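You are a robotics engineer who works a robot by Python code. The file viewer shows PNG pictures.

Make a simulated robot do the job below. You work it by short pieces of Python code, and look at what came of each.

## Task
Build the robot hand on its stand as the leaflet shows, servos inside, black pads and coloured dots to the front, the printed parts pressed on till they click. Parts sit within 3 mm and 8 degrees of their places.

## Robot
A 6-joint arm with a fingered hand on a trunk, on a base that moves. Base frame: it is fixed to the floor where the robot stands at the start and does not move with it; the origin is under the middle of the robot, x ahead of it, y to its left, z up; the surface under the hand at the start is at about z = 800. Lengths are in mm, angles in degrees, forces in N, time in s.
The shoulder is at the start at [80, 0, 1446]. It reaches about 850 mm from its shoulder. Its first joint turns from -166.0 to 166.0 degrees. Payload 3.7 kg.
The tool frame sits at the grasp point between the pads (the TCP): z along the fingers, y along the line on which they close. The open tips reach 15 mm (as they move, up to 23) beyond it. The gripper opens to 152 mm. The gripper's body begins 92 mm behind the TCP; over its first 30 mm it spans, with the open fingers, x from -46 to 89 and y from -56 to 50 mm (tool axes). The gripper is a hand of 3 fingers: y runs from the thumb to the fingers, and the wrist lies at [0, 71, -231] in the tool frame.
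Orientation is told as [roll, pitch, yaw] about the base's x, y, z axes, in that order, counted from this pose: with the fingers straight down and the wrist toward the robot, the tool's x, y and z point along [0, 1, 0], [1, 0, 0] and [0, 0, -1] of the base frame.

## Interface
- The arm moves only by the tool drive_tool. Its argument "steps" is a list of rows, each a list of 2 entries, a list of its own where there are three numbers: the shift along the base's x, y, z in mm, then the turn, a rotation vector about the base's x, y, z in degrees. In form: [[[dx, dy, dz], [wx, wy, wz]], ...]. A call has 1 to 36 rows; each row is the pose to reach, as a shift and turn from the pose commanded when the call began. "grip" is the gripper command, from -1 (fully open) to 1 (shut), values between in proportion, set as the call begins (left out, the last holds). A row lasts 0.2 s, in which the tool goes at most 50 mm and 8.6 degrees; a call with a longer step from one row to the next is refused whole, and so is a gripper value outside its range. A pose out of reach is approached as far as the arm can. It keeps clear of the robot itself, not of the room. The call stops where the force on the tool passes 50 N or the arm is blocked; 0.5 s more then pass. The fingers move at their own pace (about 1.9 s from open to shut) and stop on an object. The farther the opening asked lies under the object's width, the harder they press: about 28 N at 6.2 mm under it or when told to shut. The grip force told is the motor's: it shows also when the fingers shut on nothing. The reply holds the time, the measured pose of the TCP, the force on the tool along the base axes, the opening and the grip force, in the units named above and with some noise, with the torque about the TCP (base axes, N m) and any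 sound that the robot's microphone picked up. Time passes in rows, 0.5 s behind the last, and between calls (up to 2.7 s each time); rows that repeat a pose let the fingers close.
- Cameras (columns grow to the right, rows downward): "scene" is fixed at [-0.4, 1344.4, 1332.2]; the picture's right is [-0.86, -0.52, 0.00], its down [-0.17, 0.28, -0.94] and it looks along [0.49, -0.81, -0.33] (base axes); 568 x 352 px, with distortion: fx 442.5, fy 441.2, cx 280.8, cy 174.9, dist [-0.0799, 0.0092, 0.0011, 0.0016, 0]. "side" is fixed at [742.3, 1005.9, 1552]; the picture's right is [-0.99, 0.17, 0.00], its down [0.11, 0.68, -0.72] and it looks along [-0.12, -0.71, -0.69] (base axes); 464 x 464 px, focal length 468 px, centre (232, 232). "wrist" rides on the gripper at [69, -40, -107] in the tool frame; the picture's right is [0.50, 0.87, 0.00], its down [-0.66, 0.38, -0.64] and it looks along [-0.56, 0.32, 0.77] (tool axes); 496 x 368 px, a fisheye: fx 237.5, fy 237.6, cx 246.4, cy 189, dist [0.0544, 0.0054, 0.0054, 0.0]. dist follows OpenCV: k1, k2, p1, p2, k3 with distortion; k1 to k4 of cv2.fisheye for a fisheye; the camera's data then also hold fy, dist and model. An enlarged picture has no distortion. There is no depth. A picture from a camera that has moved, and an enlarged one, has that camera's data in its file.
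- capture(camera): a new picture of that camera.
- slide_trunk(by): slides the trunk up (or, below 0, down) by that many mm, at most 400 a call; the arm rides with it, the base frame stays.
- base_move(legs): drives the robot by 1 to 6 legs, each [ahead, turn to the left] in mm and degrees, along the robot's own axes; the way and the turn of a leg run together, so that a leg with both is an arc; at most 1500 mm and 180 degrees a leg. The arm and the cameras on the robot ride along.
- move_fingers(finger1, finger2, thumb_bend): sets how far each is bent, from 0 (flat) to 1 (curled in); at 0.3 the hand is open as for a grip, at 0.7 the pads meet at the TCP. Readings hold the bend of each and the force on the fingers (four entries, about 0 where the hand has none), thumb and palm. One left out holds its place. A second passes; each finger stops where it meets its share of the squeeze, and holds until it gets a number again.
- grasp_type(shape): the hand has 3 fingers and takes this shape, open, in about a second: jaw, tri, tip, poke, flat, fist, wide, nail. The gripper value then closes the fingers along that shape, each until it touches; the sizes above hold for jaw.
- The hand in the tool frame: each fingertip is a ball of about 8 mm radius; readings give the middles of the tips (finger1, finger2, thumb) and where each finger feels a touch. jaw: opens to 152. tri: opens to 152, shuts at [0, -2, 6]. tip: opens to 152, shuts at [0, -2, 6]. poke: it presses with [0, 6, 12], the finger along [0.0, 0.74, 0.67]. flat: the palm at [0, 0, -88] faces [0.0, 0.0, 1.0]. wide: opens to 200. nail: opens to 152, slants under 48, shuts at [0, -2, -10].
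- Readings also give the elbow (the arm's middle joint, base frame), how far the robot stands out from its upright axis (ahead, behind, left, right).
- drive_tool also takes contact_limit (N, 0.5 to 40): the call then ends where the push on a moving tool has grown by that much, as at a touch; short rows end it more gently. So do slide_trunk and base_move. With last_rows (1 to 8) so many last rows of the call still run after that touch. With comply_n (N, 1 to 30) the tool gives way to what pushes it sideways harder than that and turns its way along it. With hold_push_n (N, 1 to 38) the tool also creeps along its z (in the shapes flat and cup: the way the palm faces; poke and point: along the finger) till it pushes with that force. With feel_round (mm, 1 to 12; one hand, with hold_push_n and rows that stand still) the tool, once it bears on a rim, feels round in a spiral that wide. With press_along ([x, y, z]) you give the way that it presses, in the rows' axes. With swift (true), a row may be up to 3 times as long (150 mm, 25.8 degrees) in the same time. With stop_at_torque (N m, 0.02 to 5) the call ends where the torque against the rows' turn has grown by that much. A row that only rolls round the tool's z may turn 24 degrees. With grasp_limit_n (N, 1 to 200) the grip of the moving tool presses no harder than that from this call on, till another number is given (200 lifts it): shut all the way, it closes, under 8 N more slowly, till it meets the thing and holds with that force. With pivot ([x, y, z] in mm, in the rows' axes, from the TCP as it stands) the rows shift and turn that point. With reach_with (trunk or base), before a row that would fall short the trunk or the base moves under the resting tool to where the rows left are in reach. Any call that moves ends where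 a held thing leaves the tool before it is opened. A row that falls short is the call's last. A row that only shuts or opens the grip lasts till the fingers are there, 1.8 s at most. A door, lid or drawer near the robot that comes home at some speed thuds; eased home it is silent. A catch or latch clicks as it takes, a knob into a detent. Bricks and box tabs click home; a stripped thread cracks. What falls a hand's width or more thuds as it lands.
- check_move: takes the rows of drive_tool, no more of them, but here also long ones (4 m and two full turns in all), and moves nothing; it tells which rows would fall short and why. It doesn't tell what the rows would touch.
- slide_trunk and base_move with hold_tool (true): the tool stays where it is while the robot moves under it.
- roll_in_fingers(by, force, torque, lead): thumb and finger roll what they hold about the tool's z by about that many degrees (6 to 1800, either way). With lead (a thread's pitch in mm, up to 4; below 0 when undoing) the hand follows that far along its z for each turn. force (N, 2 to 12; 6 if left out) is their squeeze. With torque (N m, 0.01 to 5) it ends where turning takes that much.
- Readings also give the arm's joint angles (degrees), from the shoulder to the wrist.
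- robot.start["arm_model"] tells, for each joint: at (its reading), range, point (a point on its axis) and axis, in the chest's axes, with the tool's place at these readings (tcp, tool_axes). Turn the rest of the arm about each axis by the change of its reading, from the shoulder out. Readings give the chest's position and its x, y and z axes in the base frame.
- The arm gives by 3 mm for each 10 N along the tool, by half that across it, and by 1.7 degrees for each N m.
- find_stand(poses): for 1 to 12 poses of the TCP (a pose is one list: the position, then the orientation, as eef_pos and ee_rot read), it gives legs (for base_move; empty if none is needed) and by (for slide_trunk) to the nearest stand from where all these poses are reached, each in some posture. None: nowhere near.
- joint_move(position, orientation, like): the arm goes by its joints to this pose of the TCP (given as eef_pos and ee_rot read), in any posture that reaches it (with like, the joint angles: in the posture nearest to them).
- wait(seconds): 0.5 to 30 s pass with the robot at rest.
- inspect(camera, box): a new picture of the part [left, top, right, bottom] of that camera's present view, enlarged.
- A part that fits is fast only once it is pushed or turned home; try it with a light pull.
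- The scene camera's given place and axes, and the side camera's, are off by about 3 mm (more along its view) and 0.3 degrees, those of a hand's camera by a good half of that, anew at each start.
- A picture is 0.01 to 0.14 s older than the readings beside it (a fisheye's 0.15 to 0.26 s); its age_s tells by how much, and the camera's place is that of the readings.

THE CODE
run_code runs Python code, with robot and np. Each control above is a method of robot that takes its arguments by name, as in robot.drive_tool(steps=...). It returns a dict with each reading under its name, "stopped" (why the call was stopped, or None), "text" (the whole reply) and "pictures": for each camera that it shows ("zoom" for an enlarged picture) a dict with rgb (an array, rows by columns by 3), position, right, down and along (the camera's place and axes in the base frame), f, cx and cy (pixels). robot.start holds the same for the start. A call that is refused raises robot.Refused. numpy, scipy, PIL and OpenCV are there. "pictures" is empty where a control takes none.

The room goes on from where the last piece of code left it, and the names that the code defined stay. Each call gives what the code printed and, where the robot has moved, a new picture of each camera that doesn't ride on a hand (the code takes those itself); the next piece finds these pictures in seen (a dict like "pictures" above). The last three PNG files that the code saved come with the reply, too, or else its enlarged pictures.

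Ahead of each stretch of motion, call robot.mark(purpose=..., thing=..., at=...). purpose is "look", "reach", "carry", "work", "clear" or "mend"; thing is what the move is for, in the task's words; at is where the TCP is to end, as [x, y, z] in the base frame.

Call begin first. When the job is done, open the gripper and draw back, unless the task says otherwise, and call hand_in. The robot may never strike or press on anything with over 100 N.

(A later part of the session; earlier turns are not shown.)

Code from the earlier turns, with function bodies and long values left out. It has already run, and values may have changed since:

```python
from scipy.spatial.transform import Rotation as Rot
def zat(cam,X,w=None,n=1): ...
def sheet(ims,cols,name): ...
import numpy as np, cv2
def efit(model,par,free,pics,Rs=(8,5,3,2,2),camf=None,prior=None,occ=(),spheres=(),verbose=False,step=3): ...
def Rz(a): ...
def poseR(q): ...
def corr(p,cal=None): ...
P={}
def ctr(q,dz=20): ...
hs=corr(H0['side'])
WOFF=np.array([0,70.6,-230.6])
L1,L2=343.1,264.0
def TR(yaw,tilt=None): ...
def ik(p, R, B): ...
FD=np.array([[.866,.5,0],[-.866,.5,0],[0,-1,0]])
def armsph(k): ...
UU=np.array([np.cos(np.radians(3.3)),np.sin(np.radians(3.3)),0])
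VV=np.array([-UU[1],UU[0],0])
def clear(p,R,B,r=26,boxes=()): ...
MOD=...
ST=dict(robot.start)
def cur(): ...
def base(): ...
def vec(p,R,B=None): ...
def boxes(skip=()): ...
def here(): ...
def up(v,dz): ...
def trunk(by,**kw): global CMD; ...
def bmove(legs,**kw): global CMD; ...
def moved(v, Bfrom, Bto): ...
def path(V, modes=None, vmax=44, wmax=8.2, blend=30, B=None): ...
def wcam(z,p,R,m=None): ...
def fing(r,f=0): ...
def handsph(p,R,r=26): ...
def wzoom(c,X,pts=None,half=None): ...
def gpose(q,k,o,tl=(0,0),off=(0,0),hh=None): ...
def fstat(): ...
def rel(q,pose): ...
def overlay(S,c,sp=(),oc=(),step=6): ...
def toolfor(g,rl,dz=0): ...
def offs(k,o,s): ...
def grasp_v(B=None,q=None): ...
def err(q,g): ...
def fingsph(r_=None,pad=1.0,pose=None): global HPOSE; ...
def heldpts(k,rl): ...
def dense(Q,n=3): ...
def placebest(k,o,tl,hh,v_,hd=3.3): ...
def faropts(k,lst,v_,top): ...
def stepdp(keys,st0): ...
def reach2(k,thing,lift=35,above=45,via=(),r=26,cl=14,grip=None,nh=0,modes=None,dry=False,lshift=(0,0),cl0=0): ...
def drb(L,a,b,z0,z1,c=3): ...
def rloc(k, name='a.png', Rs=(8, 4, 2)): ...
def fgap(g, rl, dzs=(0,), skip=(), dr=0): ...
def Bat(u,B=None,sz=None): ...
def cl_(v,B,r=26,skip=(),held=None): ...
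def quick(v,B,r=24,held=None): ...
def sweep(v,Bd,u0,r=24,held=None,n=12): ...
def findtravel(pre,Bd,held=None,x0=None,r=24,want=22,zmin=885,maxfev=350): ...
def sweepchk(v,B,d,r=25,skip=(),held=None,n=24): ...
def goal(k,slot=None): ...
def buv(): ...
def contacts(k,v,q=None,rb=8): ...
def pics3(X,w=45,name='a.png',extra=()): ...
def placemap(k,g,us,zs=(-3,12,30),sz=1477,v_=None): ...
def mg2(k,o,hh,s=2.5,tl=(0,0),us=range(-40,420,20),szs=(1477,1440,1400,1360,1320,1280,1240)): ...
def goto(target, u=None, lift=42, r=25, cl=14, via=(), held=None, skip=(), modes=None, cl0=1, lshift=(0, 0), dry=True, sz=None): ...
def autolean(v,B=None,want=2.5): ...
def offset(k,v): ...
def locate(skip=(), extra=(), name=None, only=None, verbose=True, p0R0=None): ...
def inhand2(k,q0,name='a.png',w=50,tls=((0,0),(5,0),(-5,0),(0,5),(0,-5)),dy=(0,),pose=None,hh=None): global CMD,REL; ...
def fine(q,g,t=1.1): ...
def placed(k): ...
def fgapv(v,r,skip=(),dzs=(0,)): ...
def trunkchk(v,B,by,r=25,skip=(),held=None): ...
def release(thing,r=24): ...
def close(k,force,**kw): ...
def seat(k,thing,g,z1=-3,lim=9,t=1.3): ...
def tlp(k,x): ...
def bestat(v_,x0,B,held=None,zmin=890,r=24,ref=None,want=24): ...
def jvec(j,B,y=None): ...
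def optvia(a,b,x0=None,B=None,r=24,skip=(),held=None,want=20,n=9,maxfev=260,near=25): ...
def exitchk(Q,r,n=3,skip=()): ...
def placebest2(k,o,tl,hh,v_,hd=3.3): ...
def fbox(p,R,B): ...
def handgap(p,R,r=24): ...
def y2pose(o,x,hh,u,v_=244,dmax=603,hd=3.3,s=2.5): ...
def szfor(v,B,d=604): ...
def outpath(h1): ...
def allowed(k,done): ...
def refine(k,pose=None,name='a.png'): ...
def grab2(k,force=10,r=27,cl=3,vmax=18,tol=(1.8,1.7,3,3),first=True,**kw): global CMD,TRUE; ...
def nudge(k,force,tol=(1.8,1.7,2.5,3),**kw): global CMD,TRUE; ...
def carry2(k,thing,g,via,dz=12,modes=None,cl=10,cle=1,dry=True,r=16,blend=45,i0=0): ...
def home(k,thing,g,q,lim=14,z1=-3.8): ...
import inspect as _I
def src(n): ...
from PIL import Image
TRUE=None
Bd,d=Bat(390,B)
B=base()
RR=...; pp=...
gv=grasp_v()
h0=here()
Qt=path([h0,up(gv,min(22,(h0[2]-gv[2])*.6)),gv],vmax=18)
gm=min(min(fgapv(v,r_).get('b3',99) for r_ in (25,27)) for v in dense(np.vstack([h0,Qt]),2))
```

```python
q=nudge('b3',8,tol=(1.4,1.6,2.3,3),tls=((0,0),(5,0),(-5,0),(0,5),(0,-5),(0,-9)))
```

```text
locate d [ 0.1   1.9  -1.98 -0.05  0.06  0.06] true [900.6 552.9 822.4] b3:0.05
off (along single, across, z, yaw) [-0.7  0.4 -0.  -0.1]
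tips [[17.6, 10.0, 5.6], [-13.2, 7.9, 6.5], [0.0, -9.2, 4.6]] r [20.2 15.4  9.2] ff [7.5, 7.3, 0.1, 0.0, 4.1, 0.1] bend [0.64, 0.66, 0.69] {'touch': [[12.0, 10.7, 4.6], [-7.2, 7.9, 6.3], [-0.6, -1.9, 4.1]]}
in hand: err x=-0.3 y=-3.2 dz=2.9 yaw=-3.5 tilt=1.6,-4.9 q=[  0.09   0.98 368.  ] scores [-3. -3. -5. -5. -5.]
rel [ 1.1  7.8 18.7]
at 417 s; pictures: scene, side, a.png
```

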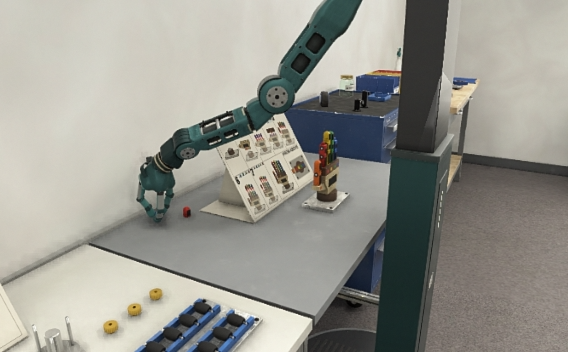

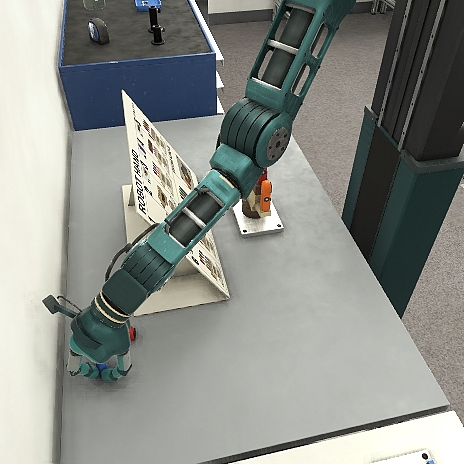

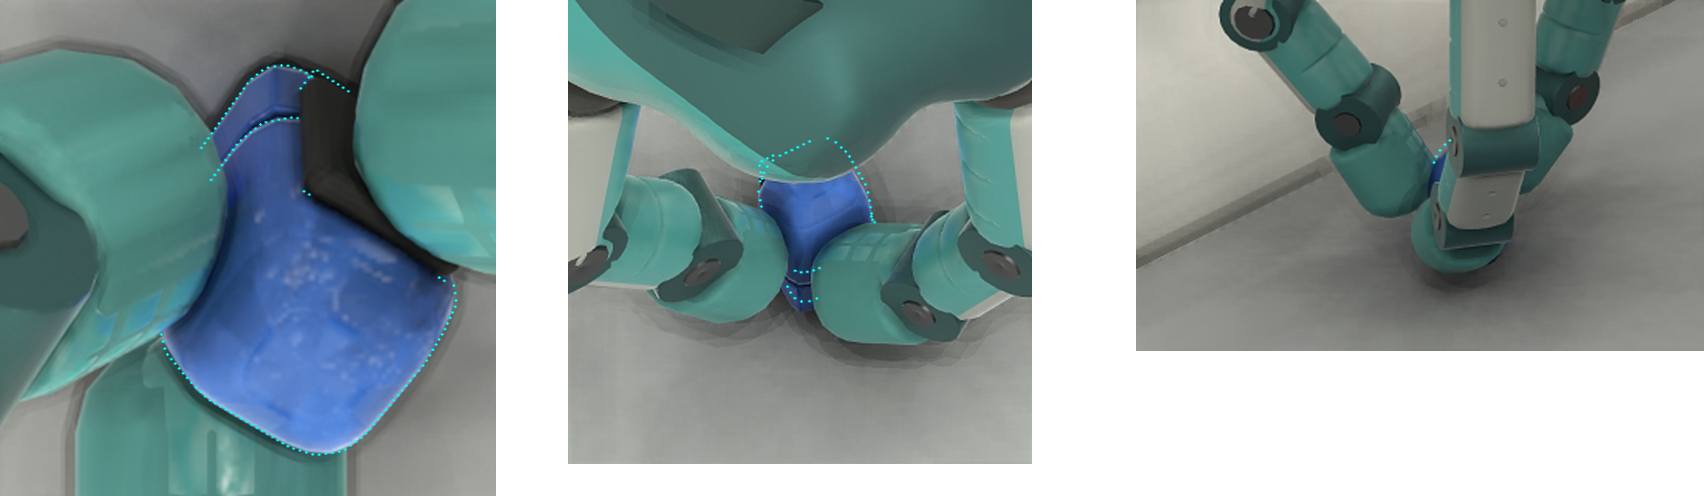

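```python
pp,RR=TRUE; sp=fingsph(ST,1,(pp,RR))
W=robot.capture(camera='wrist')['pictures']['wrist']
zw=wcam(wzoom(wcam(W,pp,RR),None,MOD['b3'](q)),pp,RR); zw['rs']=max(1,zw['f']/520); zw['w']=0.5
q2=efit(MOD['b3'],dict(q,z=801.0),['x','y','yaw','tx','ty'],[zw],Rs=(8,5,3,2),spheres=sp)
print(err(q2,P['b3']))
ps=[zw]+[corr(zat(c,ctr(q2,14),w=50,n=2)) for c in ('side',)]
sheet([overlay(MOD['b3'](q2),a,sp,()) for a in ps],2,'a.png')
REL=rel(q2,(pp,RR)); print(REL[0].round(1))
g=goal('b3'); print(vec(*toolfor(g,REL,12)).round(1))
placemap('b3',g,[0,40,80,120,160,180,200,220,240,260],zs=(-4,12,22,30))
print(fgap(g,REL,(0,6,12)))
for u in (120,160,200,220,240):
    print(u,{a:round(b) for a,b in quick(vec(*toolfor(g,REL,12)),Bat(u,base(),1477)[0],18)[1].items() if b<70})
```

```text
err x=-0.7 y=-3.0 dz=0.9 yaw=-2.7 tilt=0.5,-6.5 q=[  0.13   0.96 260.  ]
[ 0.5  8.4 20.5]
[ 552.4  128.9 1022.4   95.8   -4.8    5. ]
u       0   40   80  120  160  180  200  220  240  260
  -4   21   17   14   12   11   10   10   10   11   11
  12   19   15   12   10    8    8    8    8    8    8
  22   17   13   10    8    7    6    6    6    6    7
  30   16   12    9    7    6    5    5    5    5    5
{'b1': 24.3, 'g2': 10.3, 'b2': 5.3, 'g3': 8.1}
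120 {}
160 {}
200 {}
220 {}
240 {}
at 417 s; pictures: a.png
```

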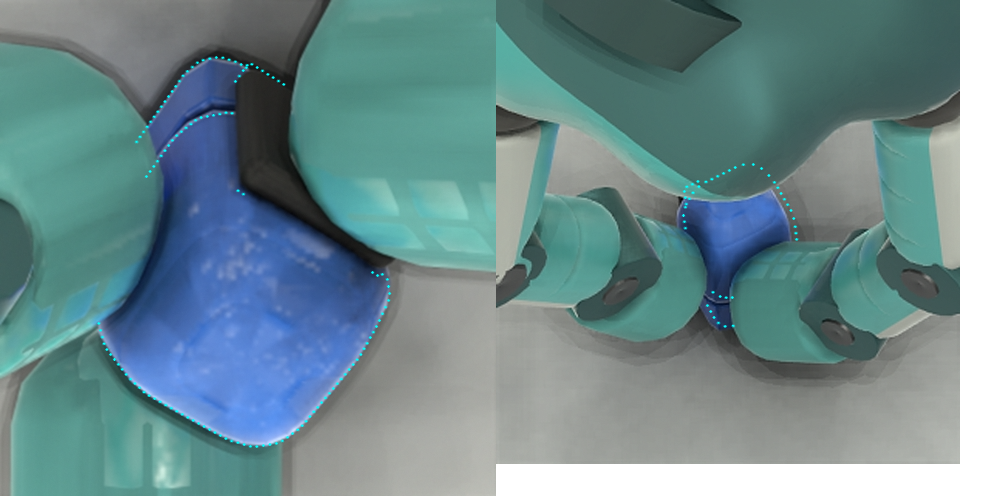

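```python
print('r3 o -30'); mg2('r3',-30,16.5,4.3,us=range(140,300,20),szs=(1477,1320,1280,1240,1200,1160,1120))
B=base()
for u in (200,220,235,250):
    for sz in (1140,1170,1200,1230,1260):
        Bi=Bat(u,B,sz)[0]; row=[]
        for ln in ((0,0),(2,-4)):
            p,R=gpose(P['r3'],'r3',-30,tlp('r3',ln),offs('r3',-30,4.3),16.5); m,c=quick(vec(p,R),Bi,27); m2=quick(up(vec(p,R),35),Bi,27)[0]
            kk,cb=clear(p,R,Bi,27,boxes(('r3','b3')))
            row.append((round(m),round(m2),{a:round(b) for a,b in cb.items() if b<45}))
        print(u,sz,row)
print(ST['trunk travel left (down, up)'])
Image.new('RGB',(8,8)).save('d.png')
```

```text
r3 o -30
         140   160   180   200   220   240   260   280
1477     |11   |11   |11   | 9   | 6   | 3   | x   |  
1320     |     |     |     |     |     |    3|   19|  
1280     |     |     |     |     |    4|   20|   25|  
1240     |     |     |     |    1|   18|   23|   19|  
1200     |     |     |     |   12|   22|   18|   14|  
1160     |     |     |    3|   21|   17|   13|   10|  
1120     |     |     |    9|   18|   13|    9|    6|  
200 1140 [(7, 11, {'leaf': 42}), (25, 26, {'leaf': 35})]
200 1170 [(2, 8, {'leaf': 42}), (19, 26, {'leaf': 35})]
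200 1200 [(-4, 3, {'leaf': 42}), (13, 20, {'leaf': 35})]
200 1230 [(-12, -3, {'leaf': 42}), (4, 14, {'leaf': 35})]
200 1260 [(-22, -11, {'leaf': 42}), (-5, 6, {'leaf': 35})]
220 1140 [(25, 22, {'leaf': 40}), (25, 21, {'leaf': 35})]
220 1170 [(20, 25, {'leaf': 42}), (29, 24, {'leaf': 35})]
220 1200 [(13, 21, {'leaf': 42}), (30, 28, {'leaf': 35})]
220 1230 [(5, 14, {'leaf': 42}), (22, 31, {'leaf': 35})]
220 1260 [(-4, 7, {'leaf': 42}), (12, 23, {'leaf': 35})]
235 1140 [(22, 18, {'leaf': 37}), (22, 18, {'leaf': 35})]
235 1170 [(26, 21, {'leaf': 40}), (26, 21, {'leaf': 35})]
235 1200 [(26, 25, {'leaf': 42}), (30, 25, {'leaf': 35})]
235 1230 [(18, 28, {'leaf': 42}), (34, 29, {'leaf': 35})]
235 1260 [(8, 20, {'leaf': 42}), (24, 33, {'leaf': 35})]
250 1140 [(18, 15, {'leaf': 34}), (19, 15, {'leaf': 34})]
250 1170 [(22, 18, {'leaf': 37}), (23, 18, {'leaf': 35})]
250 1200 [(26, 22, {'leaf': 39}), (27, 22, {'leaf': 35})]
250 1230 [(31, 26, {'leaf': 41}), (31, 26, {'leaf': 35})]
250 1260 [(21, 30, {'leaf': 42}), (36, 30, {'leaf': 35})]
[-803.0, 37.0]
at 417 s; pictures: d.png
```

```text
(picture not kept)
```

```python
H=heldpts('b3',REL); B=base(); by=ST['trunk travel left (down, up)'][1]-0.5
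B1=(*B[:3],B[3]+by); v1=up(here(),by); Bd,d=Bat(219,B1); print(by,round(d))
print(trunkchk(here(),B,by,18,('b3',),None)); sweepchk(v1,B1,d*1.03,18,('b3',),H)
v2=moved(v1,B1,Bd); print(v2.round(1))
g2_=dict(g); g2_['y']-=2.5; tv=vec(*toolfor(g2_,REL,12))
b=autolean(tv+[14,-20,9,0,0,0],Bd,want=5); b0=autolean(np.r_[tv[:3]+[72,10,20],tv[3]+6,tv[4:]],Bd,want=6); print(b.round(),b0.round())
vv=optvia(v2,b0,B=Bd,r=18,skip=('b3',),held=H,want=28,near=10)
print(vv.round())
Image.new('RGB',(8,8)).save('d.png')
```

```text
36.5 -165
trunk way {'leaf': 38, 'wall': 16, 'r3': 33}
16
sweep {'leaf': 41, 'wall': 16, 'r3': 34, 'h_r3': 41}
[735.9 544.3 858.9 208.9  -2.2 -12.9]
[ 566.  106. 1031.   96.   -5.    5.] [ 624.  136. 1042.  102.   -5.    5.]
via [ -42.   16.   84.  -43.  -81. -133.] (np.float64(13.390688787938199), np.float64(513.8276786453987), 12.0, (28, 'leaf'))
[646. 472. 957. 173. -15.  -3.]
at 417 s; pictures: d.png
```

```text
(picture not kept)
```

```python
robot.mark(purpose='carry',thing='blue tip',at=toolfor(g,REL)[0].round().tolist())
TRUE=None
r=trunk(by); fstat()
if not r['stopped'] and max(ST['finger forces'])>4:
    Bd,d=Bat(219); r=bmove([[round(d),0]]); print(buv()); fstat()
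    print(here().round(1))
    h0=here(); B=base()
    b=autolean(tv+[14,-20,9,0,0,0],want=5); b0=autolean(np.r_[tv[:3]+[72,10,20],tv[3]+6,tv[4:]],want=6)
    vv=optvia(h0,b0,r=18,skip=('b3',),held=H,want=28,near=10)
    carry2('b3','blue tip',g2_,[vv,b0,b],dz=12,modes='JJWL',dry=True)
```

```text
t=418.6 pos=[901.5, 551.9, 860.5] rot=[8.2, 10.3, -150.4] F=[0.8, -0.8, 0.5] T=[-0.02, 0.01, 0.0] w=14.5 gf=8.1 stop=None {'touch': [[11.7, 9.6, 4.7], [-8.0, 8.6, 6.1], [0.3, -1.1, 3.8]]}
tips [[18.0, 10.7, 5.0], [-13.4, 7.5, 6.0], [0.0, -9.2, 4.6]] r [20.9 15.4  9.2] ff [8.1, 8.1, 0.0, 0.0, 4.0, 0.1] bend [0.64, 0.66, 0.69] {'touch': [[11.7, 9.6, 4.7], [-8.0, 8.6, 6.1], [0.3, -1.1, 3.8]]}
t=420.9 pos=[800.6, 546.4, 856.1] rot=[8.0, 10.1, -150.3] F=[0.5, -1.0, -0.8] T=[-0.01, 0.06, -0.01] w=0.3 gf=7.8 stop=stopped in leg 1: the held thing left the tool; the commanded pose is now the measured one {'heard': 'thud', 'stopped in leg 1': 'the held thing left the tool; the commanded pose is now the measured one'}
base [ 267.3  260.5    3.  1478.2] uv [282. 245.]
u 281.9 v 244.7 hd 3.0 sz 1478.2
tips [[6.9, 3.6, 6.0], [-5.9, 3.7, 6.7], [-0.7, -6.6, 7.4]] r [7.8 7.  6.6] ff [0.0, 0.0, 0.1, 0.0, 0.1, 0.1] bend [0.7, 0.7, 0.7] {}
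[800.6 546.4 856.1 209.   -2.  -12.7]
via [ -19.   27.  108.  -45.  -85. -146.] (np.float64(17.05676413525998), np.float64(750.4976219514392), 10.2, (28, 'leaf'))
bump 0 rows 21 margin 9 clear (20, 'g3') max lean 25
23 rows; joint margin (8.6, 17, [13.0, 1.0, 125.0, -45.0, -106.0, -133.0]) max dj 8 near: {'h_b2': (4, 20), 'b2': (10, 20), 'g3': (10, 22), 'h_g2': (11, 20), 'h_g3': (11, 20), 'g2': (16, 22), 'leaf': (27, 3), 'h_leaf': (27, 12), 'h_g1': (28, 22)}
ok True not driven
[[ 816.  539.  873.  207.   -3.  -14.]
 [ 860.  506.  939.  197.   -7.  -18.]
 [ 886.  463. 1009.  185.  -10.  -20.]
 [ 891.  413. 1080.  172.  -12.  -21.]
 [ 871.  360. 1145.  158.  -12.  -22.]
 [ 830.  292. 1147.  143.  -12.  -17.]
 [ 782.  230. 1110.  132.  -12.  -10.]
 [ 720.  179. 1077.  119.  -10.   -3.]
 [ 646.  144. 1049.  106.   -6.    3.]
 [ 574.  113. 1032.   97.   -5.    5.]
 [ 552.  126. 1022.   96.   -5.    5.]
 [ 552.  126. 1022.   96.   -5.    5.]]
at 421 s; pictures: scene, side
```

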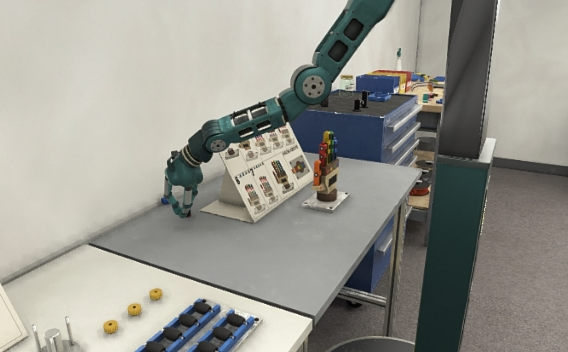

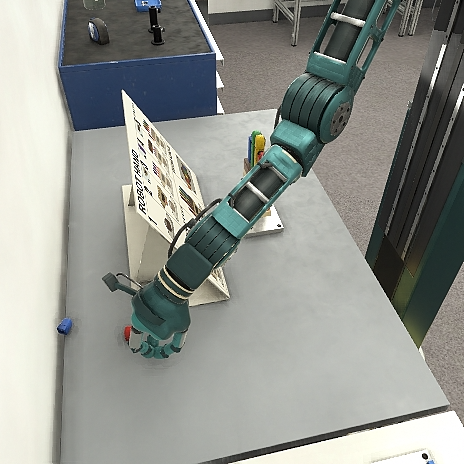

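```python
z1=robot.inspect(camera='side',box=[34,296,94,356])['pictures']['zoom']
z2=robot.inspect(camera='scene',box=[140,180,190,220])['pictures']['zoom']
z3=robot.inspect(camera='side',box=[20,260,190,400])['pictures']['zoom']
Image.fromarray(z1['rgb']).save('a.png'); Image.fromarray(z2['rgb']).save('b.png'); Image.fromarray(z3['rgb']).save('c.png')
print(z1['rgb'].shape,z2['rgb'].shape)
```

```text
(464, 464, 3) (351, 568, 3)
at 421 s; pictures: a.png, b.png, c.png
```

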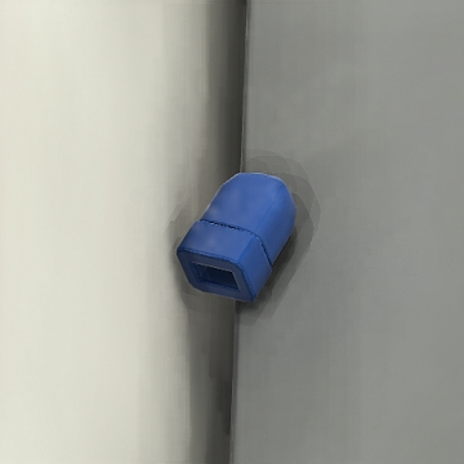

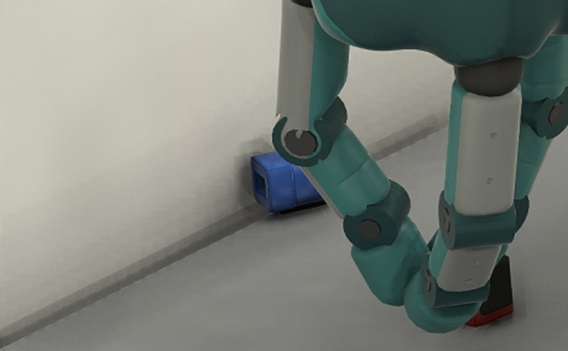

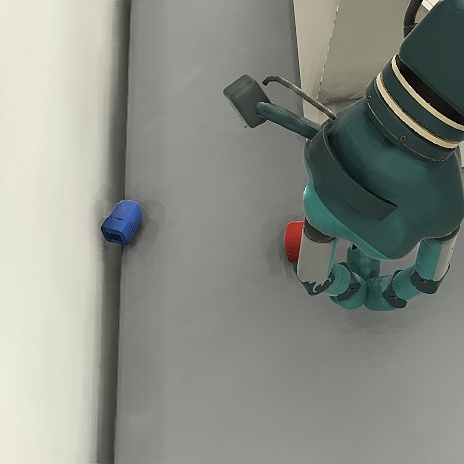

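```python
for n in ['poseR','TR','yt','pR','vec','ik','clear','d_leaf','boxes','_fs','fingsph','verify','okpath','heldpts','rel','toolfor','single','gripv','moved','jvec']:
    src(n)
print(FD,WOFF)
Image.new('RGB',(8,8)).save('d.png')
```

```text
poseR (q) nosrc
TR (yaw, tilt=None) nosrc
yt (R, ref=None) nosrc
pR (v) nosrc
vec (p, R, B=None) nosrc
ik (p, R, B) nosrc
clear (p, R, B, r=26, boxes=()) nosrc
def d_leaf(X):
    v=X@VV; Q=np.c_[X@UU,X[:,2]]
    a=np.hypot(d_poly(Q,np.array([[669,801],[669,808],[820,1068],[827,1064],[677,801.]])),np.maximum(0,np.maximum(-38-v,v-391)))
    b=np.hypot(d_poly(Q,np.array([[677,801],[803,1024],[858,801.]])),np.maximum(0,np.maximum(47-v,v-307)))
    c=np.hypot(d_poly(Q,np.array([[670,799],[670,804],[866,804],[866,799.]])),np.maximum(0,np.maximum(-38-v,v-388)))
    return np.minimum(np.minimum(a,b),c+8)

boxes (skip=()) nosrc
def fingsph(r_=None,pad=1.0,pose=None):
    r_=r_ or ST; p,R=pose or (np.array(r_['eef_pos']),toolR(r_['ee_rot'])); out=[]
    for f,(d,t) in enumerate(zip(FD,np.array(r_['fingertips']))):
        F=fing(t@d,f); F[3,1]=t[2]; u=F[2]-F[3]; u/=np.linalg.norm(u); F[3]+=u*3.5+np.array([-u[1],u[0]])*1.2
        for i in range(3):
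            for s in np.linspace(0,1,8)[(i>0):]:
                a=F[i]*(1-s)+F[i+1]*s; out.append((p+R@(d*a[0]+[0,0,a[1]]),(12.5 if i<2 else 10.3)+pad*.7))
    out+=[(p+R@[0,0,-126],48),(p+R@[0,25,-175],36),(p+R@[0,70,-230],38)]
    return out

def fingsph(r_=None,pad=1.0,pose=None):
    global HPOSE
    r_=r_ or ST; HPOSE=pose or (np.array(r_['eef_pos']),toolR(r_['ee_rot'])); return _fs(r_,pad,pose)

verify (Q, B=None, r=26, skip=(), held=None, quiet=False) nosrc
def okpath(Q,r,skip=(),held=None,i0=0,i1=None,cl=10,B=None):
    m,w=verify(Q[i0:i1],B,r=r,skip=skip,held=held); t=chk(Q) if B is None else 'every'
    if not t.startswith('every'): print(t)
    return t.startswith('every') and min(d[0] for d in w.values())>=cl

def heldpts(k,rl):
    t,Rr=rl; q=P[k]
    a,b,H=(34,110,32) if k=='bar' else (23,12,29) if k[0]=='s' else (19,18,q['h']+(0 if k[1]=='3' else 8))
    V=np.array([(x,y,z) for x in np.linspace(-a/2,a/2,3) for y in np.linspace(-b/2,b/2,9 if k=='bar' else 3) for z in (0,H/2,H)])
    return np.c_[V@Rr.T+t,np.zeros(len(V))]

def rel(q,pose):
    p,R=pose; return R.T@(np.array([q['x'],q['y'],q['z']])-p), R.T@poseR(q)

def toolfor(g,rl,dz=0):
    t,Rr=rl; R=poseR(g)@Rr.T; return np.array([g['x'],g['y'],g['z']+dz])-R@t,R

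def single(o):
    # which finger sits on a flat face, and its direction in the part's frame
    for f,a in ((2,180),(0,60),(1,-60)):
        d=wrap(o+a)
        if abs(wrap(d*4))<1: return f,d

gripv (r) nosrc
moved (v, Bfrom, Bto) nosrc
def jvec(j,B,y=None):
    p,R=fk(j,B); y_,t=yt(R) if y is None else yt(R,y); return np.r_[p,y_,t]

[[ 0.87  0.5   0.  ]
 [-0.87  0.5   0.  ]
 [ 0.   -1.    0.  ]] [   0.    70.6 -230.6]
at 421 s; pictures: d.png
```

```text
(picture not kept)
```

```python
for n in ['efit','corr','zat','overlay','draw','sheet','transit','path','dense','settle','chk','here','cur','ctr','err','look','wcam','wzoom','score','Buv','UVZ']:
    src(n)
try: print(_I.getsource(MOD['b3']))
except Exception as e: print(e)
Image.new('RGB',(8,8)).save('d.png')
```

```text
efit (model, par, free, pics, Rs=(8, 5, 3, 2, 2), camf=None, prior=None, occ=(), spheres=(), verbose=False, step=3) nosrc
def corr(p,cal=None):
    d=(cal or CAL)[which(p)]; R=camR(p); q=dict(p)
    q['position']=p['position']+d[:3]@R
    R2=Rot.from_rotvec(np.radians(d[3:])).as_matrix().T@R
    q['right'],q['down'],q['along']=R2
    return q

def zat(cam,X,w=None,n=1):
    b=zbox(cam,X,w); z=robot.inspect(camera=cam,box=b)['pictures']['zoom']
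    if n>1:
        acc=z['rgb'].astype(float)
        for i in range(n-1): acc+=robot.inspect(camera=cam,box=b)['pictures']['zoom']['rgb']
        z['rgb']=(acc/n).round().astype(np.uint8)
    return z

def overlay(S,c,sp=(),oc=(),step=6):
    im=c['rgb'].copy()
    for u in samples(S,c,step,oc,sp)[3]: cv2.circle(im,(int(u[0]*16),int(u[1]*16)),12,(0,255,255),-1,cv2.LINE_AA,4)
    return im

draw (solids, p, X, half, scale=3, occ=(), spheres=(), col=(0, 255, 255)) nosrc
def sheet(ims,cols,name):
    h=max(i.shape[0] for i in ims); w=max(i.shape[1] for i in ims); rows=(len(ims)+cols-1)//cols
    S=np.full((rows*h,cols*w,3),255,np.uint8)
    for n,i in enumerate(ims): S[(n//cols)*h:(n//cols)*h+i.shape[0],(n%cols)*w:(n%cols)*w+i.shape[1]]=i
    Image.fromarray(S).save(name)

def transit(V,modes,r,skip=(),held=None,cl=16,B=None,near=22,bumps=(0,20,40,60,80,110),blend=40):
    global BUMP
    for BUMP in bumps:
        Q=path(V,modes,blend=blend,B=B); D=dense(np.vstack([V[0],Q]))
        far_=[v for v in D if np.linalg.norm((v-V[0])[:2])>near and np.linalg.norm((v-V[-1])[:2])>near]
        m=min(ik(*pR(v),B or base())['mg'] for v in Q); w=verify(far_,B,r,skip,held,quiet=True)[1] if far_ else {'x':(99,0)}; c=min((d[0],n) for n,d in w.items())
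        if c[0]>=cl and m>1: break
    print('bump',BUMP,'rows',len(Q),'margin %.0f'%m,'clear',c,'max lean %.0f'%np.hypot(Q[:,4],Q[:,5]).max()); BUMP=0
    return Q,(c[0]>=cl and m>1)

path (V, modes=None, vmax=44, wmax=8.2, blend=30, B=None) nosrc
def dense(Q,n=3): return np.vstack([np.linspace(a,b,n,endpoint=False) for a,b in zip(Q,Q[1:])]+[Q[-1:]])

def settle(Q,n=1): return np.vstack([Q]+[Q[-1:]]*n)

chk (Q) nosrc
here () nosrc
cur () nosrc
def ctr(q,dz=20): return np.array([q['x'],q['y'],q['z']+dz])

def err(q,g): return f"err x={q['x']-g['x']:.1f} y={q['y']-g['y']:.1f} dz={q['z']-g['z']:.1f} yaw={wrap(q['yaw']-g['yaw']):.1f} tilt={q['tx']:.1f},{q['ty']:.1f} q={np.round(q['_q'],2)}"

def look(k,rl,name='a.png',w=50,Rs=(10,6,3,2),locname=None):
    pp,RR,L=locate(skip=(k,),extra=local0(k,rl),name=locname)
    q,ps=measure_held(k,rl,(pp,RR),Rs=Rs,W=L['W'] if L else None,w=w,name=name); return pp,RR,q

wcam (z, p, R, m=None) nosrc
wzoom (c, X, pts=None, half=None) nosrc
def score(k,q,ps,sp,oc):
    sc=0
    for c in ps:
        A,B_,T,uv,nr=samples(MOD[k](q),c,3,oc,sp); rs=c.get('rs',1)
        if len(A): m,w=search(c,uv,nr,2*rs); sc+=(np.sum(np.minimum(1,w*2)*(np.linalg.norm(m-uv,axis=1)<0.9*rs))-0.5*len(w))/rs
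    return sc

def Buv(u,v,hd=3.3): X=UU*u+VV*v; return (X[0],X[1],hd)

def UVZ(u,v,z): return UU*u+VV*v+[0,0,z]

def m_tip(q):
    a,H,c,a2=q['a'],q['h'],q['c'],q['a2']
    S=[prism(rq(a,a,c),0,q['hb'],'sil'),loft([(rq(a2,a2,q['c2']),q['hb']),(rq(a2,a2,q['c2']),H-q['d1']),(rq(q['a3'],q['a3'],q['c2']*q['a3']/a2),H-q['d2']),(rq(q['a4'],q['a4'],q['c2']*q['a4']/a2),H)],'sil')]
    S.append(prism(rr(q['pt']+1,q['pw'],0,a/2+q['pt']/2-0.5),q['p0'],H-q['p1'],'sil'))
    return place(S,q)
at 421 s; pictures: d.png
```

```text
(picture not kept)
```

```python
print(P['b3'])
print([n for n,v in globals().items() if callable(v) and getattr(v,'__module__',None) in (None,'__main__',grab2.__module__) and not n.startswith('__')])
print(poseR(dict(yaw=30,tx=10,ty=20)).round(3)); print((Rot.from_rotvec(np.radians([10,20,0])).as_matrix()@Rz(30)).round(3))
print(TR(30,(10,20)).round(3), (Rot.from_rotvec(np.radians([10,20,0])).as_matrix()@TR(30)).round(3))
import dis
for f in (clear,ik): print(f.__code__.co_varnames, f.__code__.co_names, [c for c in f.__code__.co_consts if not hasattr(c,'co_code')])
Image.new('RGB',(8,8)).save('d.png')
```

```text
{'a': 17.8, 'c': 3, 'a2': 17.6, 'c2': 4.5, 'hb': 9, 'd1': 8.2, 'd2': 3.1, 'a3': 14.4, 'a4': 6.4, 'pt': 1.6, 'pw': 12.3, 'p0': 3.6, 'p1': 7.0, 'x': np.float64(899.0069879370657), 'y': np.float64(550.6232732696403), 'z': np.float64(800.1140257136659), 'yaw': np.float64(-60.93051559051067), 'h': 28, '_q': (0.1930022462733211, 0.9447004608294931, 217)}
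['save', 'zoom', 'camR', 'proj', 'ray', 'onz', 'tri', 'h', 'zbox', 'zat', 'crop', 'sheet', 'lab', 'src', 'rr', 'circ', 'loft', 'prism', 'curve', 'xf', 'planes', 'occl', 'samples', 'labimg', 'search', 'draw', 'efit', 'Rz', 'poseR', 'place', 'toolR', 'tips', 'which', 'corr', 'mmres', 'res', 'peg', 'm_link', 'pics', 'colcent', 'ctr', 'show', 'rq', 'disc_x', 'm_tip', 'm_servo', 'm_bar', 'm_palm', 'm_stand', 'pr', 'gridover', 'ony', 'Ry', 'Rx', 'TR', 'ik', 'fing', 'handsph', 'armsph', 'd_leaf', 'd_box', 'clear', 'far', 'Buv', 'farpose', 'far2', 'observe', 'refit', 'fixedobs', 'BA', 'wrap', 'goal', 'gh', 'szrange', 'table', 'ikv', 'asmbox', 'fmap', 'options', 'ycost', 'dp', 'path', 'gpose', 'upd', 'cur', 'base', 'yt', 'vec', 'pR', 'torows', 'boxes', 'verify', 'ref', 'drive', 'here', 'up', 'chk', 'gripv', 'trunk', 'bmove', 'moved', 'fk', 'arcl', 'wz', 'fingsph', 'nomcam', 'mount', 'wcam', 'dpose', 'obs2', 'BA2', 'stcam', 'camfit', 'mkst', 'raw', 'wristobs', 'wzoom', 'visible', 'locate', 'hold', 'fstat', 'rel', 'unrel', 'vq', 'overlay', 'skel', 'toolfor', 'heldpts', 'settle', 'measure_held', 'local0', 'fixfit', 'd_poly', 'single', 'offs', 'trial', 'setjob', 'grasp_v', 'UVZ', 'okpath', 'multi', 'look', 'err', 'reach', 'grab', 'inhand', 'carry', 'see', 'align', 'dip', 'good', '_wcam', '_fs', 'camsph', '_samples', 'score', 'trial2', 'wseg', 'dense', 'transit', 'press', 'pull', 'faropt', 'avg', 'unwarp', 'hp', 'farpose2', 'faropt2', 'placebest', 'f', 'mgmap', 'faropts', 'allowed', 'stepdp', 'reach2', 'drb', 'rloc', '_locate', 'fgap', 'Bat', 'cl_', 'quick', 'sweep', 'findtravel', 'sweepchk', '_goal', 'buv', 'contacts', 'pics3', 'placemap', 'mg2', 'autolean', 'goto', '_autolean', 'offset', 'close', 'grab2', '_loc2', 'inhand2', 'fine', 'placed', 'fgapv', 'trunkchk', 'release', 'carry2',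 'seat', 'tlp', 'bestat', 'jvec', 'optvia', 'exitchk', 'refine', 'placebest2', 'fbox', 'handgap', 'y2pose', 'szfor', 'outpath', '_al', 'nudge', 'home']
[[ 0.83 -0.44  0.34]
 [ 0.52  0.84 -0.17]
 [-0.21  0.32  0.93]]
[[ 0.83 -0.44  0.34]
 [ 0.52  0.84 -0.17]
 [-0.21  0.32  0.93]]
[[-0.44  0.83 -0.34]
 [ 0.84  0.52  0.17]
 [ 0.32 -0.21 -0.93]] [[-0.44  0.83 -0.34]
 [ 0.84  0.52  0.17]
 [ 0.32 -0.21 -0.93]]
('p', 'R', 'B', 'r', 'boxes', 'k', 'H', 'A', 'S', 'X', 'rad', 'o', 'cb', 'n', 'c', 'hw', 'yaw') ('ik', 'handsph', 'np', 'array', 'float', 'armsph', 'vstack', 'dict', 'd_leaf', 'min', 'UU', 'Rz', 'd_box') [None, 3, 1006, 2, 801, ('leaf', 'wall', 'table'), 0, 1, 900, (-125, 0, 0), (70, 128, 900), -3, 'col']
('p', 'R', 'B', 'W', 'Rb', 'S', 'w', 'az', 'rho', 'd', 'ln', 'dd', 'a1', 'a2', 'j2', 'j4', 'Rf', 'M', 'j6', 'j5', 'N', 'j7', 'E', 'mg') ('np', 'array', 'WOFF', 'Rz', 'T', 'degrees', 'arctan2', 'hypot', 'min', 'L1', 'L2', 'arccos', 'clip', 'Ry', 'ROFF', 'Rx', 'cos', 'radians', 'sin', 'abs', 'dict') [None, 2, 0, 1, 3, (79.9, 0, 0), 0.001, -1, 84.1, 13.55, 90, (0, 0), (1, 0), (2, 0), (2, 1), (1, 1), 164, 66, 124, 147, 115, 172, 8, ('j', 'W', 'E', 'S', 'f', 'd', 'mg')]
at 421 s; pictures: d.png
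```

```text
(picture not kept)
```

```python
def setR(q,R):
    z=R[:,2]; ax=np.cross([0,0,1.],z); s=np.linalg.norm(ax); a=np.arctan2(s,z[2]); rv=ax/s*a if s>1e-9 else np.zeros(3)
    M=Rot.from_rotvec(-rv).as_matrix()@R; return dict(q,tx=np.degrees(rv[0]),ty=np.degrees(rv[1]),yaw=np.degrees(np.arctan2(M[1,0],M[0,0])))
z1=corr(robot.inspect(camera='side',box=[34,296,94,356])['pictures']['zoom'])
z2=corr(robot.inspect(camera='scene',box=[140,180,190,220])['pictures']['zoom'])
def rayto(c,uv,z):
    d=c['along']+c['right']*(uv[0]-c['cx'])/c['f']+c['down']*(uv[1]-c['cy'])/c['f']; return c['position']+d*(z-c['position'][2])/d[2]
uvz=lambda X:np.array([X@UU,X@VV,X[2]])
b0_=rayto(z1,(215,276),810.5); t0_=rayto(z1,(262,190),812); print(uvz(b0_),uvz(t0_))
print('table edge',uvz(rayto(z1,(246,10),800.1)),uvz(rayto(z1,(231,455),800.1)))
zz=(t0_-b0_); zz[2]=0; zz/=np.linalg.norm(zz); xx=np.array([0,0,-1.]); R0=np.c_[xx,np.cross(zz,xx),zz]
q0=setR(dict(P['b3'],x=b0_[0],y=b0_[1],z=b0_[2]),R0)
sp=fingsph(ST,2.5)
ps=[corr(zat(c,b0_+zz*14,w=50,n=3)) for c in ('side','scene')]
qL=efit(MOD['b3'],q0,['x','y','z','yaw','tx','ty'],ps,Rs=(10,7,5,3,2),spheres=sp)
RL=poseR(qL); XL=np.array([qL['x'],qL['y'],qL['z']]); print(uvz(XL).round(1),qL['_q']); print(np.array([uvz(RL[:,i]) for i in range(3)]).round(3))
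sheet([cv2.resize(overlay(MOD['b3'](qL),a,sp,()),None,fx=1.5,fy=1.5) for a in ps],2,'a.png')
```

```text
[999.75 399.5  810.5 ] [988.82 377.17 812.  ]
table edge [997.23 307.88 800.1 ] [997.17 444.24 800.1 ]
[1000.   399.3  810.1] (0.25055152318799384, 0.8775510204081632, 343)
[[ 0.01 -0.06 -1.  ]
 [ 0.87 -0.49  0.04]
 [-0.49 -0.87  0.04]]
at 421 s; pictures: a.png
```

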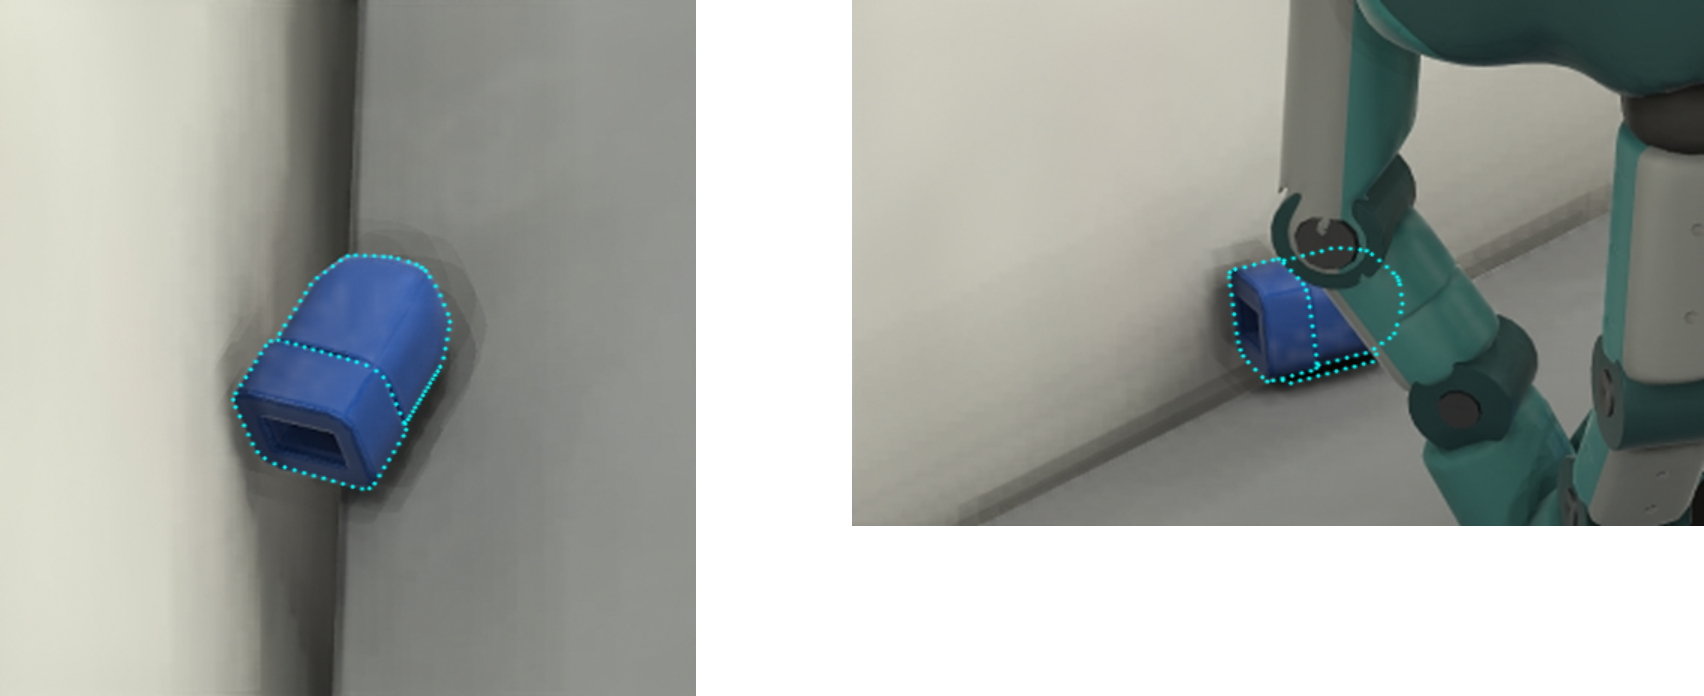

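```python
np.set_printoptions(suppress=True,linewidth=200)
for r_ in (8,17,27,45,65,84):
    print(r_,[fing(r_,f).round(1).tolist() for f in (0,2)])
hs=np.array(handsph(20)); print(hs.shape); print(hs.round(0).tolist())
k_=ik(*cur(),base()); print(np.array(armsph(k_)).round(0).tolist() if True else '')
am=robot.start['arm_model']; print(am)
print(L1,L2); print({a:b for a,b in ST.items() if a not in ('pictures','text')})
Image.new('RGB',(8,8)).save('d.png')
```

```text
8 [[[36.0, -100.0], [60.4, -46.0], [27.3, -7.2], [8.0, 6.0]], [[36.0, -100.0], [63.8, -48.5], [22.9, -14.0], [8.0, 6.0]]]
17 [[[36.0, -100.0], [61.2, -46.3], [35.5, -8.0], [17.0, 6.0]], [[36.0, -100.0], [64.3, -48.6], [30.9, -14.3], [17.0, 6.0]]]
27 [[[36.0, -100.0], [62.9, -46.8], [43.8, -9.6], [27.0, 6.0]], [[36.0, -100.0], [65.6, -48.8], [38.4, -15.0], [27.0, 6.0]]]
45 [[[36.0, -100.0], [66.1, -47.8], [58.6, -12.7], [45.0, 6.0]], [[36.0, -100.0], [68.0, -49.2], [52.1, -16.3], [45.0, 6.0]]]
65 [[[36.0, -100.0], [68.3, -48.9], [70.9, -15.1], [65.0, 6.0]], [[36.0, -100.0], [69.2, -49.6], [67.3, -16.9], [65.0, 6.0]]]
84 [[[36.0, -100.0], [70.0, -50.0], [81.3, -17.2], [84.0, 6.0]], [[36.0, -100.0], [70.0, -50.0], [81.7, -17.2], [84.0, 6.0]]]
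Traceback (most recent call last):
  File "code261", line 4, in <module>
    hs=np.array(handsph(20)); print(hs.shape); print(hs.round(0).tolist())
                ~~~~~~~^^^^
TypeError: handsph() missing 1 required positional argument: 'R'
at 421 s; pictures: none, as the robot has not moved
```

```python
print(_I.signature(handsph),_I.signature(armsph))
hs=handsph(np.zeros(3),np.eye(3),20); print([(np.round(a).tolist(),b) for a,b in hs] if len(hs[0])==2 else np.round(hs).tolist())
k_=ik(*cur(),base()); print(k_)
a_=armsph(k_); print([(np.round(a).tolist(),b) for a,b in a_] if len(a_[0])==2 else np.round(a_).tolist())
am=robot.start['arm_model']; print(am)
print(L1,L2); print({a:b for a,b in ST.items() if a not in ('pictures','text')})
Image.new('RGB',(8,8)).save('d.png')
```

```text
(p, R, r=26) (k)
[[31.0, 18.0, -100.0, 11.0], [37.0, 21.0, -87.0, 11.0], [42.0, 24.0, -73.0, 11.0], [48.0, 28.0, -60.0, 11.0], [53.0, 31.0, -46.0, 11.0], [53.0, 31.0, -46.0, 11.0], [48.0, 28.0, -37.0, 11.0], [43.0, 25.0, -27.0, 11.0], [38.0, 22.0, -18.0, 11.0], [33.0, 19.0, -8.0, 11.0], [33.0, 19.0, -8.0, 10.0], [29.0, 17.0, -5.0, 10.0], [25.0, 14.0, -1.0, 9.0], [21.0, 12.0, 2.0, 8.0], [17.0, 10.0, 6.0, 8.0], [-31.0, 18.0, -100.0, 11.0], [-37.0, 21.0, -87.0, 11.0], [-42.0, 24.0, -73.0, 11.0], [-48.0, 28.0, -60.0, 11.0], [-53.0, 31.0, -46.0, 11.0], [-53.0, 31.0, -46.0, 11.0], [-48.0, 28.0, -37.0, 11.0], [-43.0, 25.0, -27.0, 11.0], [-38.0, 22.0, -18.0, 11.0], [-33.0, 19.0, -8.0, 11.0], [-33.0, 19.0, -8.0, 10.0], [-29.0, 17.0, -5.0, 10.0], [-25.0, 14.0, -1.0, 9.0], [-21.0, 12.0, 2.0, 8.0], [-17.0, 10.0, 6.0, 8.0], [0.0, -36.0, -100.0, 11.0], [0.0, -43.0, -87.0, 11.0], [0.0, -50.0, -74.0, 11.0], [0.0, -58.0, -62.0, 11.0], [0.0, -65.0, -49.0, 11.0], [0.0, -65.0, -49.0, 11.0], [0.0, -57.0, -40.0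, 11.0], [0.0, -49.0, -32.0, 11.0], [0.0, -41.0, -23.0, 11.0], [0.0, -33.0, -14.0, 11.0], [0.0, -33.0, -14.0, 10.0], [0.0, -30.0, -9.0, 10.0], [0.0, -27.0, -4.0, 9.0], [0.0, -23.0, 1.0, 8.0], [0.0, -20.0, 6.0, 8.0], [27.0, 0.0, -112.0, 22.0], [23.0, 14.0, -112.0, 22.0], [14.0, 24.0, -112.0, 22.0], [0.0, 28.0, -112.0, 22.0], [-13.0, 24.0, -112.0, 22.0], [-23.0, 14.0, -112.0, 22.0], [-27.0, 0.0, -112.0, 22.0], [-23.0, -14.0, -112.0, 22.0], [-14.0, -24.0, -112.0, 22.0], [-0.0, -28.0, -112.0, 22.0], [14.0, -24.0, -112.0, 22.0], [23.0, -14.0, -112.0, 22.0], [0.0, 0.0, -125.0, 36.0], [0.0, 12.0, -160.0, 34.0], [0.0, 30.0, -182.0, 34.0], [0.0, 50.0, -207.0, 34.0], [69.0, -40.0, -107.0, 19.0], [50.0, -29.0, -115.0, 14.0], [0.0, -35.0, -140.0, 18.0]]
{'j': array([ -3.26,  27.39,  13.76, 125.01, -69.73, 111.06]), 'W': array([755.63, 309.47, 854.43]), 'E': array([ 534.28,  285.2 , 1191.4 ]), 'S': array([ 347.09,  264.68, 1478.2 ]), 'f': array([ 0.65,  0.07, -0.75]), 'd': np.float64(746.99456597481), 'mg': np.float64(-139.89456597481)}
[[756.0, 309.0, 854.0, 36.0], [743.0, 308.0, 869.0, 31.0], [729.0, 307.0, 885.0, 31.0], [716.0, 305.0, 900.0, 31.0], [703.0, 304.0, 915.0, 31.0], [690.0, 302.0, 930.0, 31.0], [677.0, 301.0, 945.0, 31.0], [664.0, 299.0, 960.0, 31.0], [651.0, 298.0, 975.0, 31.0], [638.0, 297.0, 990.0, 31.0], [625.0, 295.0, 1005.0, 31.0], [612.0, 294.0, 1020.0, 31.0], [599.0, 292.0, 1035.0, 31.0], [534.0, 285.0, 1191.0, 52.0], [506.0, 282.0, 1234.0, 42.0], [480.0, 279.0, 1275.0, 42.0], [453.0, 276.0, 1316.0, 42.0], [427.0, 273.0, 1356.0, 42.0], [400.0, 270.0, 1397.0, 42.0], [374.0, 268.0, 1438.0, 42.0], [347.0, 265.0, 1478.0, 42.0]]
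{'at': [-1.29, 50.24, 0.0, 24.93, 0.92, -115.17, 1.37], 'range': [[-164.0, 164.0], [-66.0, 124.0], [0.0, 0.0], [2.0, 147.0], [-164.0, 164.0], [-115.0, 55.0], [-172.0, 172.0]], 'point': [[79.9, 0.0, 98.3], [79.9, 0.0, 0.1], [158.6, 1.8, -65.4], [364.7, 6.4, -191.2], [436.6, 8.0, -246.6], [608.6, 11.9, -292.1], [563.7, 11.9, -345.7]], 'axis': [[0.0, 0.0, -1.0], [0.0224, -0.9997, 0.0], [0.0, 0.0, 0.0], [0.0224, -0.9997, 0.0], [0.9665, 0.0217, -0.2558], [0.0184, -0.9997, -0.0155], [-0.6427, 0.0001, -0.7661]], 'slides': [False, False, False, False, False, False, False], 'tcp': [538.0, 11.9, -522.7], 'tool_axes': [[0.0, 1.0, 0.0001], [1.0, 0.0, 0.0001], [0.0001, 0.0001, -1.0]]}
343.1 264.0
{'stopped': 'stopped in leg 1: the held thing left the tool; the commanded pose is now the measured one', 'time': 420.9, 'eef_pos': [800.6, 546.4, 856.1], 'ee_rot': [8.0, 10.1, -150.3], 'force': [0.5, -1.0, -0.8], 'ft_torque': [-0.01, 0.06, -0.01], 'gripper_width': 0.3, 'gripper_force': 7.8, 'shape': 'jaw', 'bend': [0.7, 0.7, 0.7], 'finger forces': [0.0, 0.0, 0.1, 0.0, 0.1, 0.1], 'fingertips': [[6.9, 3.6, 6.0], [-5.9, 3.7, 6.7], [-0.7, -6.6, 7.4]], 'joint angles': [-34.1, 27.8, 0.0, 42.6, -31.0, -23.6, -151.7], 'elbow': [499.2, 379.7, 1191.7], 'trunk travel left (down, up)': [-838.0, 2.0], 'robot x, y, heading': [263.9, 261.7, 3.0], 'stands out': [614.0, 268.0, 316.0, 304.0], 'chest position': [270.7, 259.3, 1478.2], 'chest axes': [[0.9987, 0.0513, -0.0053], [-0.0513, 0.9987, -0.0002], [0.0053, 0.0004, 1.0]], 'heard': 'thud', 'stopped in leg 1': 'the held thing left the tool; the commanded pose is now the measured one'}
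at 421 s; pictures: d.png
```

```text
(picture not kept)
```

```python
import types
def gl(co):
    s={i.argval for i in dis.get_instructions(co) if i.opname in('LOAD_GLOBAL','LOAD_NAME')}
    for c in co.co_consts:
        if hasattr(c,'co_code'): s|=gl(c)
    return s
U={}
for n,v in list(globals().items()):
    if isinstance(v,types.FunctionType) and v.__globals__ is globals():
        for a in gl(v.__code__):
            if a in globals() and not callable(globals()[a]) and not isinstance(globals()[a],types.ModuleType): U.setdefault(a,[]).append(n)
for a,b in U.items(): print(a,b[:8])
Image.new('RGB',(8,8)).save('d.png')
```

```text
Z ['zoom']
robot ['zoom', 'zat', 'drive', 'chk', 'trunk', 'bmove', 'wz', 'wzoom']
SD ['zbox', 'which', 'raw']
SC ['zbox', 'which', 'raw']
HPOSE ['samples']
R0 ['toolR', 'TR', 'yt']
CAL ['corr', 'res', 'BA', 'BA2']
TO ['res', 'BA']
sig ['res', 'BA', 'BA2']
OB ['res']
T0 ['res', 'BA']
ZZ ['pics', 'show', 'fixedobs']
P ['show', 'pr', 'far', 'farpose', 'refit', 'fixedobs', 'gh', 'table']
p0 ['gridover']
Rt ['gridover']
ROFF ['ik', 'ikv', 'fk', 'f', 'fbox']
L2 ['ik', 'ikv', 'fk', 'f']
L1 ['ik', 'ikv', 'fk', 'f']
WOFF ['ik', 'ikv', 'fk', 'wseg', 'farpose2', 'f', 'autolean', 'y2pose']
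FD ['handsph', 'BA2', 'fstat', 'skel', '_fs', 'fgap', 'contacts', 'inhand2']
UU ['d_leaf', 'clear', 'Buv', 'fmap', 'verify', 'bmove', 'visible', 'UVZ']
VV ['d_leaf', 'Buv', 'asmbox', 'fmap', 'bmove', 'visible', 'UVZ', 'inhand']
MOD ['observe', 'refit', 'obs2', 'wristobs', 'visible', 'measure_held', 'local0', 'fixfit']
TZ ['BA', 'BA2']
WSIG ['BA']
G ['fmap', 'options', 'dp', 'faropts', 'stepdp']
TILTOK ['options']
FAR ['options']
CACHE ['dp']
CM ['dp', 'stepdp']
GT ['dp', 'stepdp']
LOG ['upd']
ST ['cur', 'base', 'fingsph', 'fstat', 'skel', 'measure_held', 'fixfit', 'grab']
CMD ['ref', 'see']
RCT ['nomcam']
MNT ['mount', 'BA2']
RCN ['mount']
STS ['stcam', 'wristobs']
PLACED ['visible', 'allowed', 'fgap', 'placed']
TRUE ['locate', 'close']
JOB ['setjob', 'grasp_v', 'inhand', 'offset', 'inhand2']
REL ['inhand', 'carry', 'see', 'align', 'dip', 'press', 'placemap', 'inhand2']
BUMP ['wseg', 'transit']
vv ['unwarp']
zz_ ['unwarp']
OPT ['stepdp']
LAST ['reach2']
ROW ['fgap', '_goal', 'fgapv']
DOFF ['_loc2']
FM ['_al']
FP ['_al']
ALL ['_al']
ORD ['_al']
at 421 s; pictures: d.png
```

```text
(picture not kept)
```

```python
R0=np.array([[0,1,0],[1,0,0],[0,0,-1.]])
print(TR(30,(10,20)).round(2)); print(ik(*cur(),base())['j'].round(1),ST['joint angles'],here().round(1))
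sp=fingsph(ST,2.5)
ps=[corr(zat(c,XL+RL[:,2]*14,w=50,n=4)) for c in ('side','scene')]
qL=efit(MOD['b3'],qL,['x','y','z','yaw','tx','ty'],ps,Rs=(4,3,2),spheres=sp)
RL=poseR(qL); XL=np.array([qL['x'],qL['y'],qL['z']]); print(uvz(XL).round(1),qL['_q']); print(np.array([uvz(RL[:,i]) for i in range(3)]).round(3))
P['b3'].update(qL)
sheet([cv2.resize(overlay(MOD['b3'](qL),a,sp,()),None,fx=1.5,fy=1.5) for a in ps],2,'a.png')
Wp=robot.capture(camera='wrist')['pictures']['wrist']; Image.fromarray(Wp['rgb']).resize((992,736)).save('b.png')
print(uvz(ctr(P['r3'],0)))
```

```text
[[-0.44  0.83 -0.34]
 [ 0.84  0.52  0.17]
 [ 0.32 -0.21 -0.92]]
[ -33.7   29.    39.5  -32.2  -22.  -150.4] [-34.1, 27.8, 0.0, 42.6, -31.0, -23.6, -151.7] [800.6 546.4 856.1 209.   -2.  -12.7]
[999.9 399.5 810.4] (0.30585102299970784, 0.8725099601593626, 251)
[[ 0.01 -0.06 -1.  ]
 [ 0.87 -0.49  0.04]
 [-0.49 -0.87  0.04]]
[875.43 432.5  800.11]
at 421 s; pictures: a.png, b.png
```

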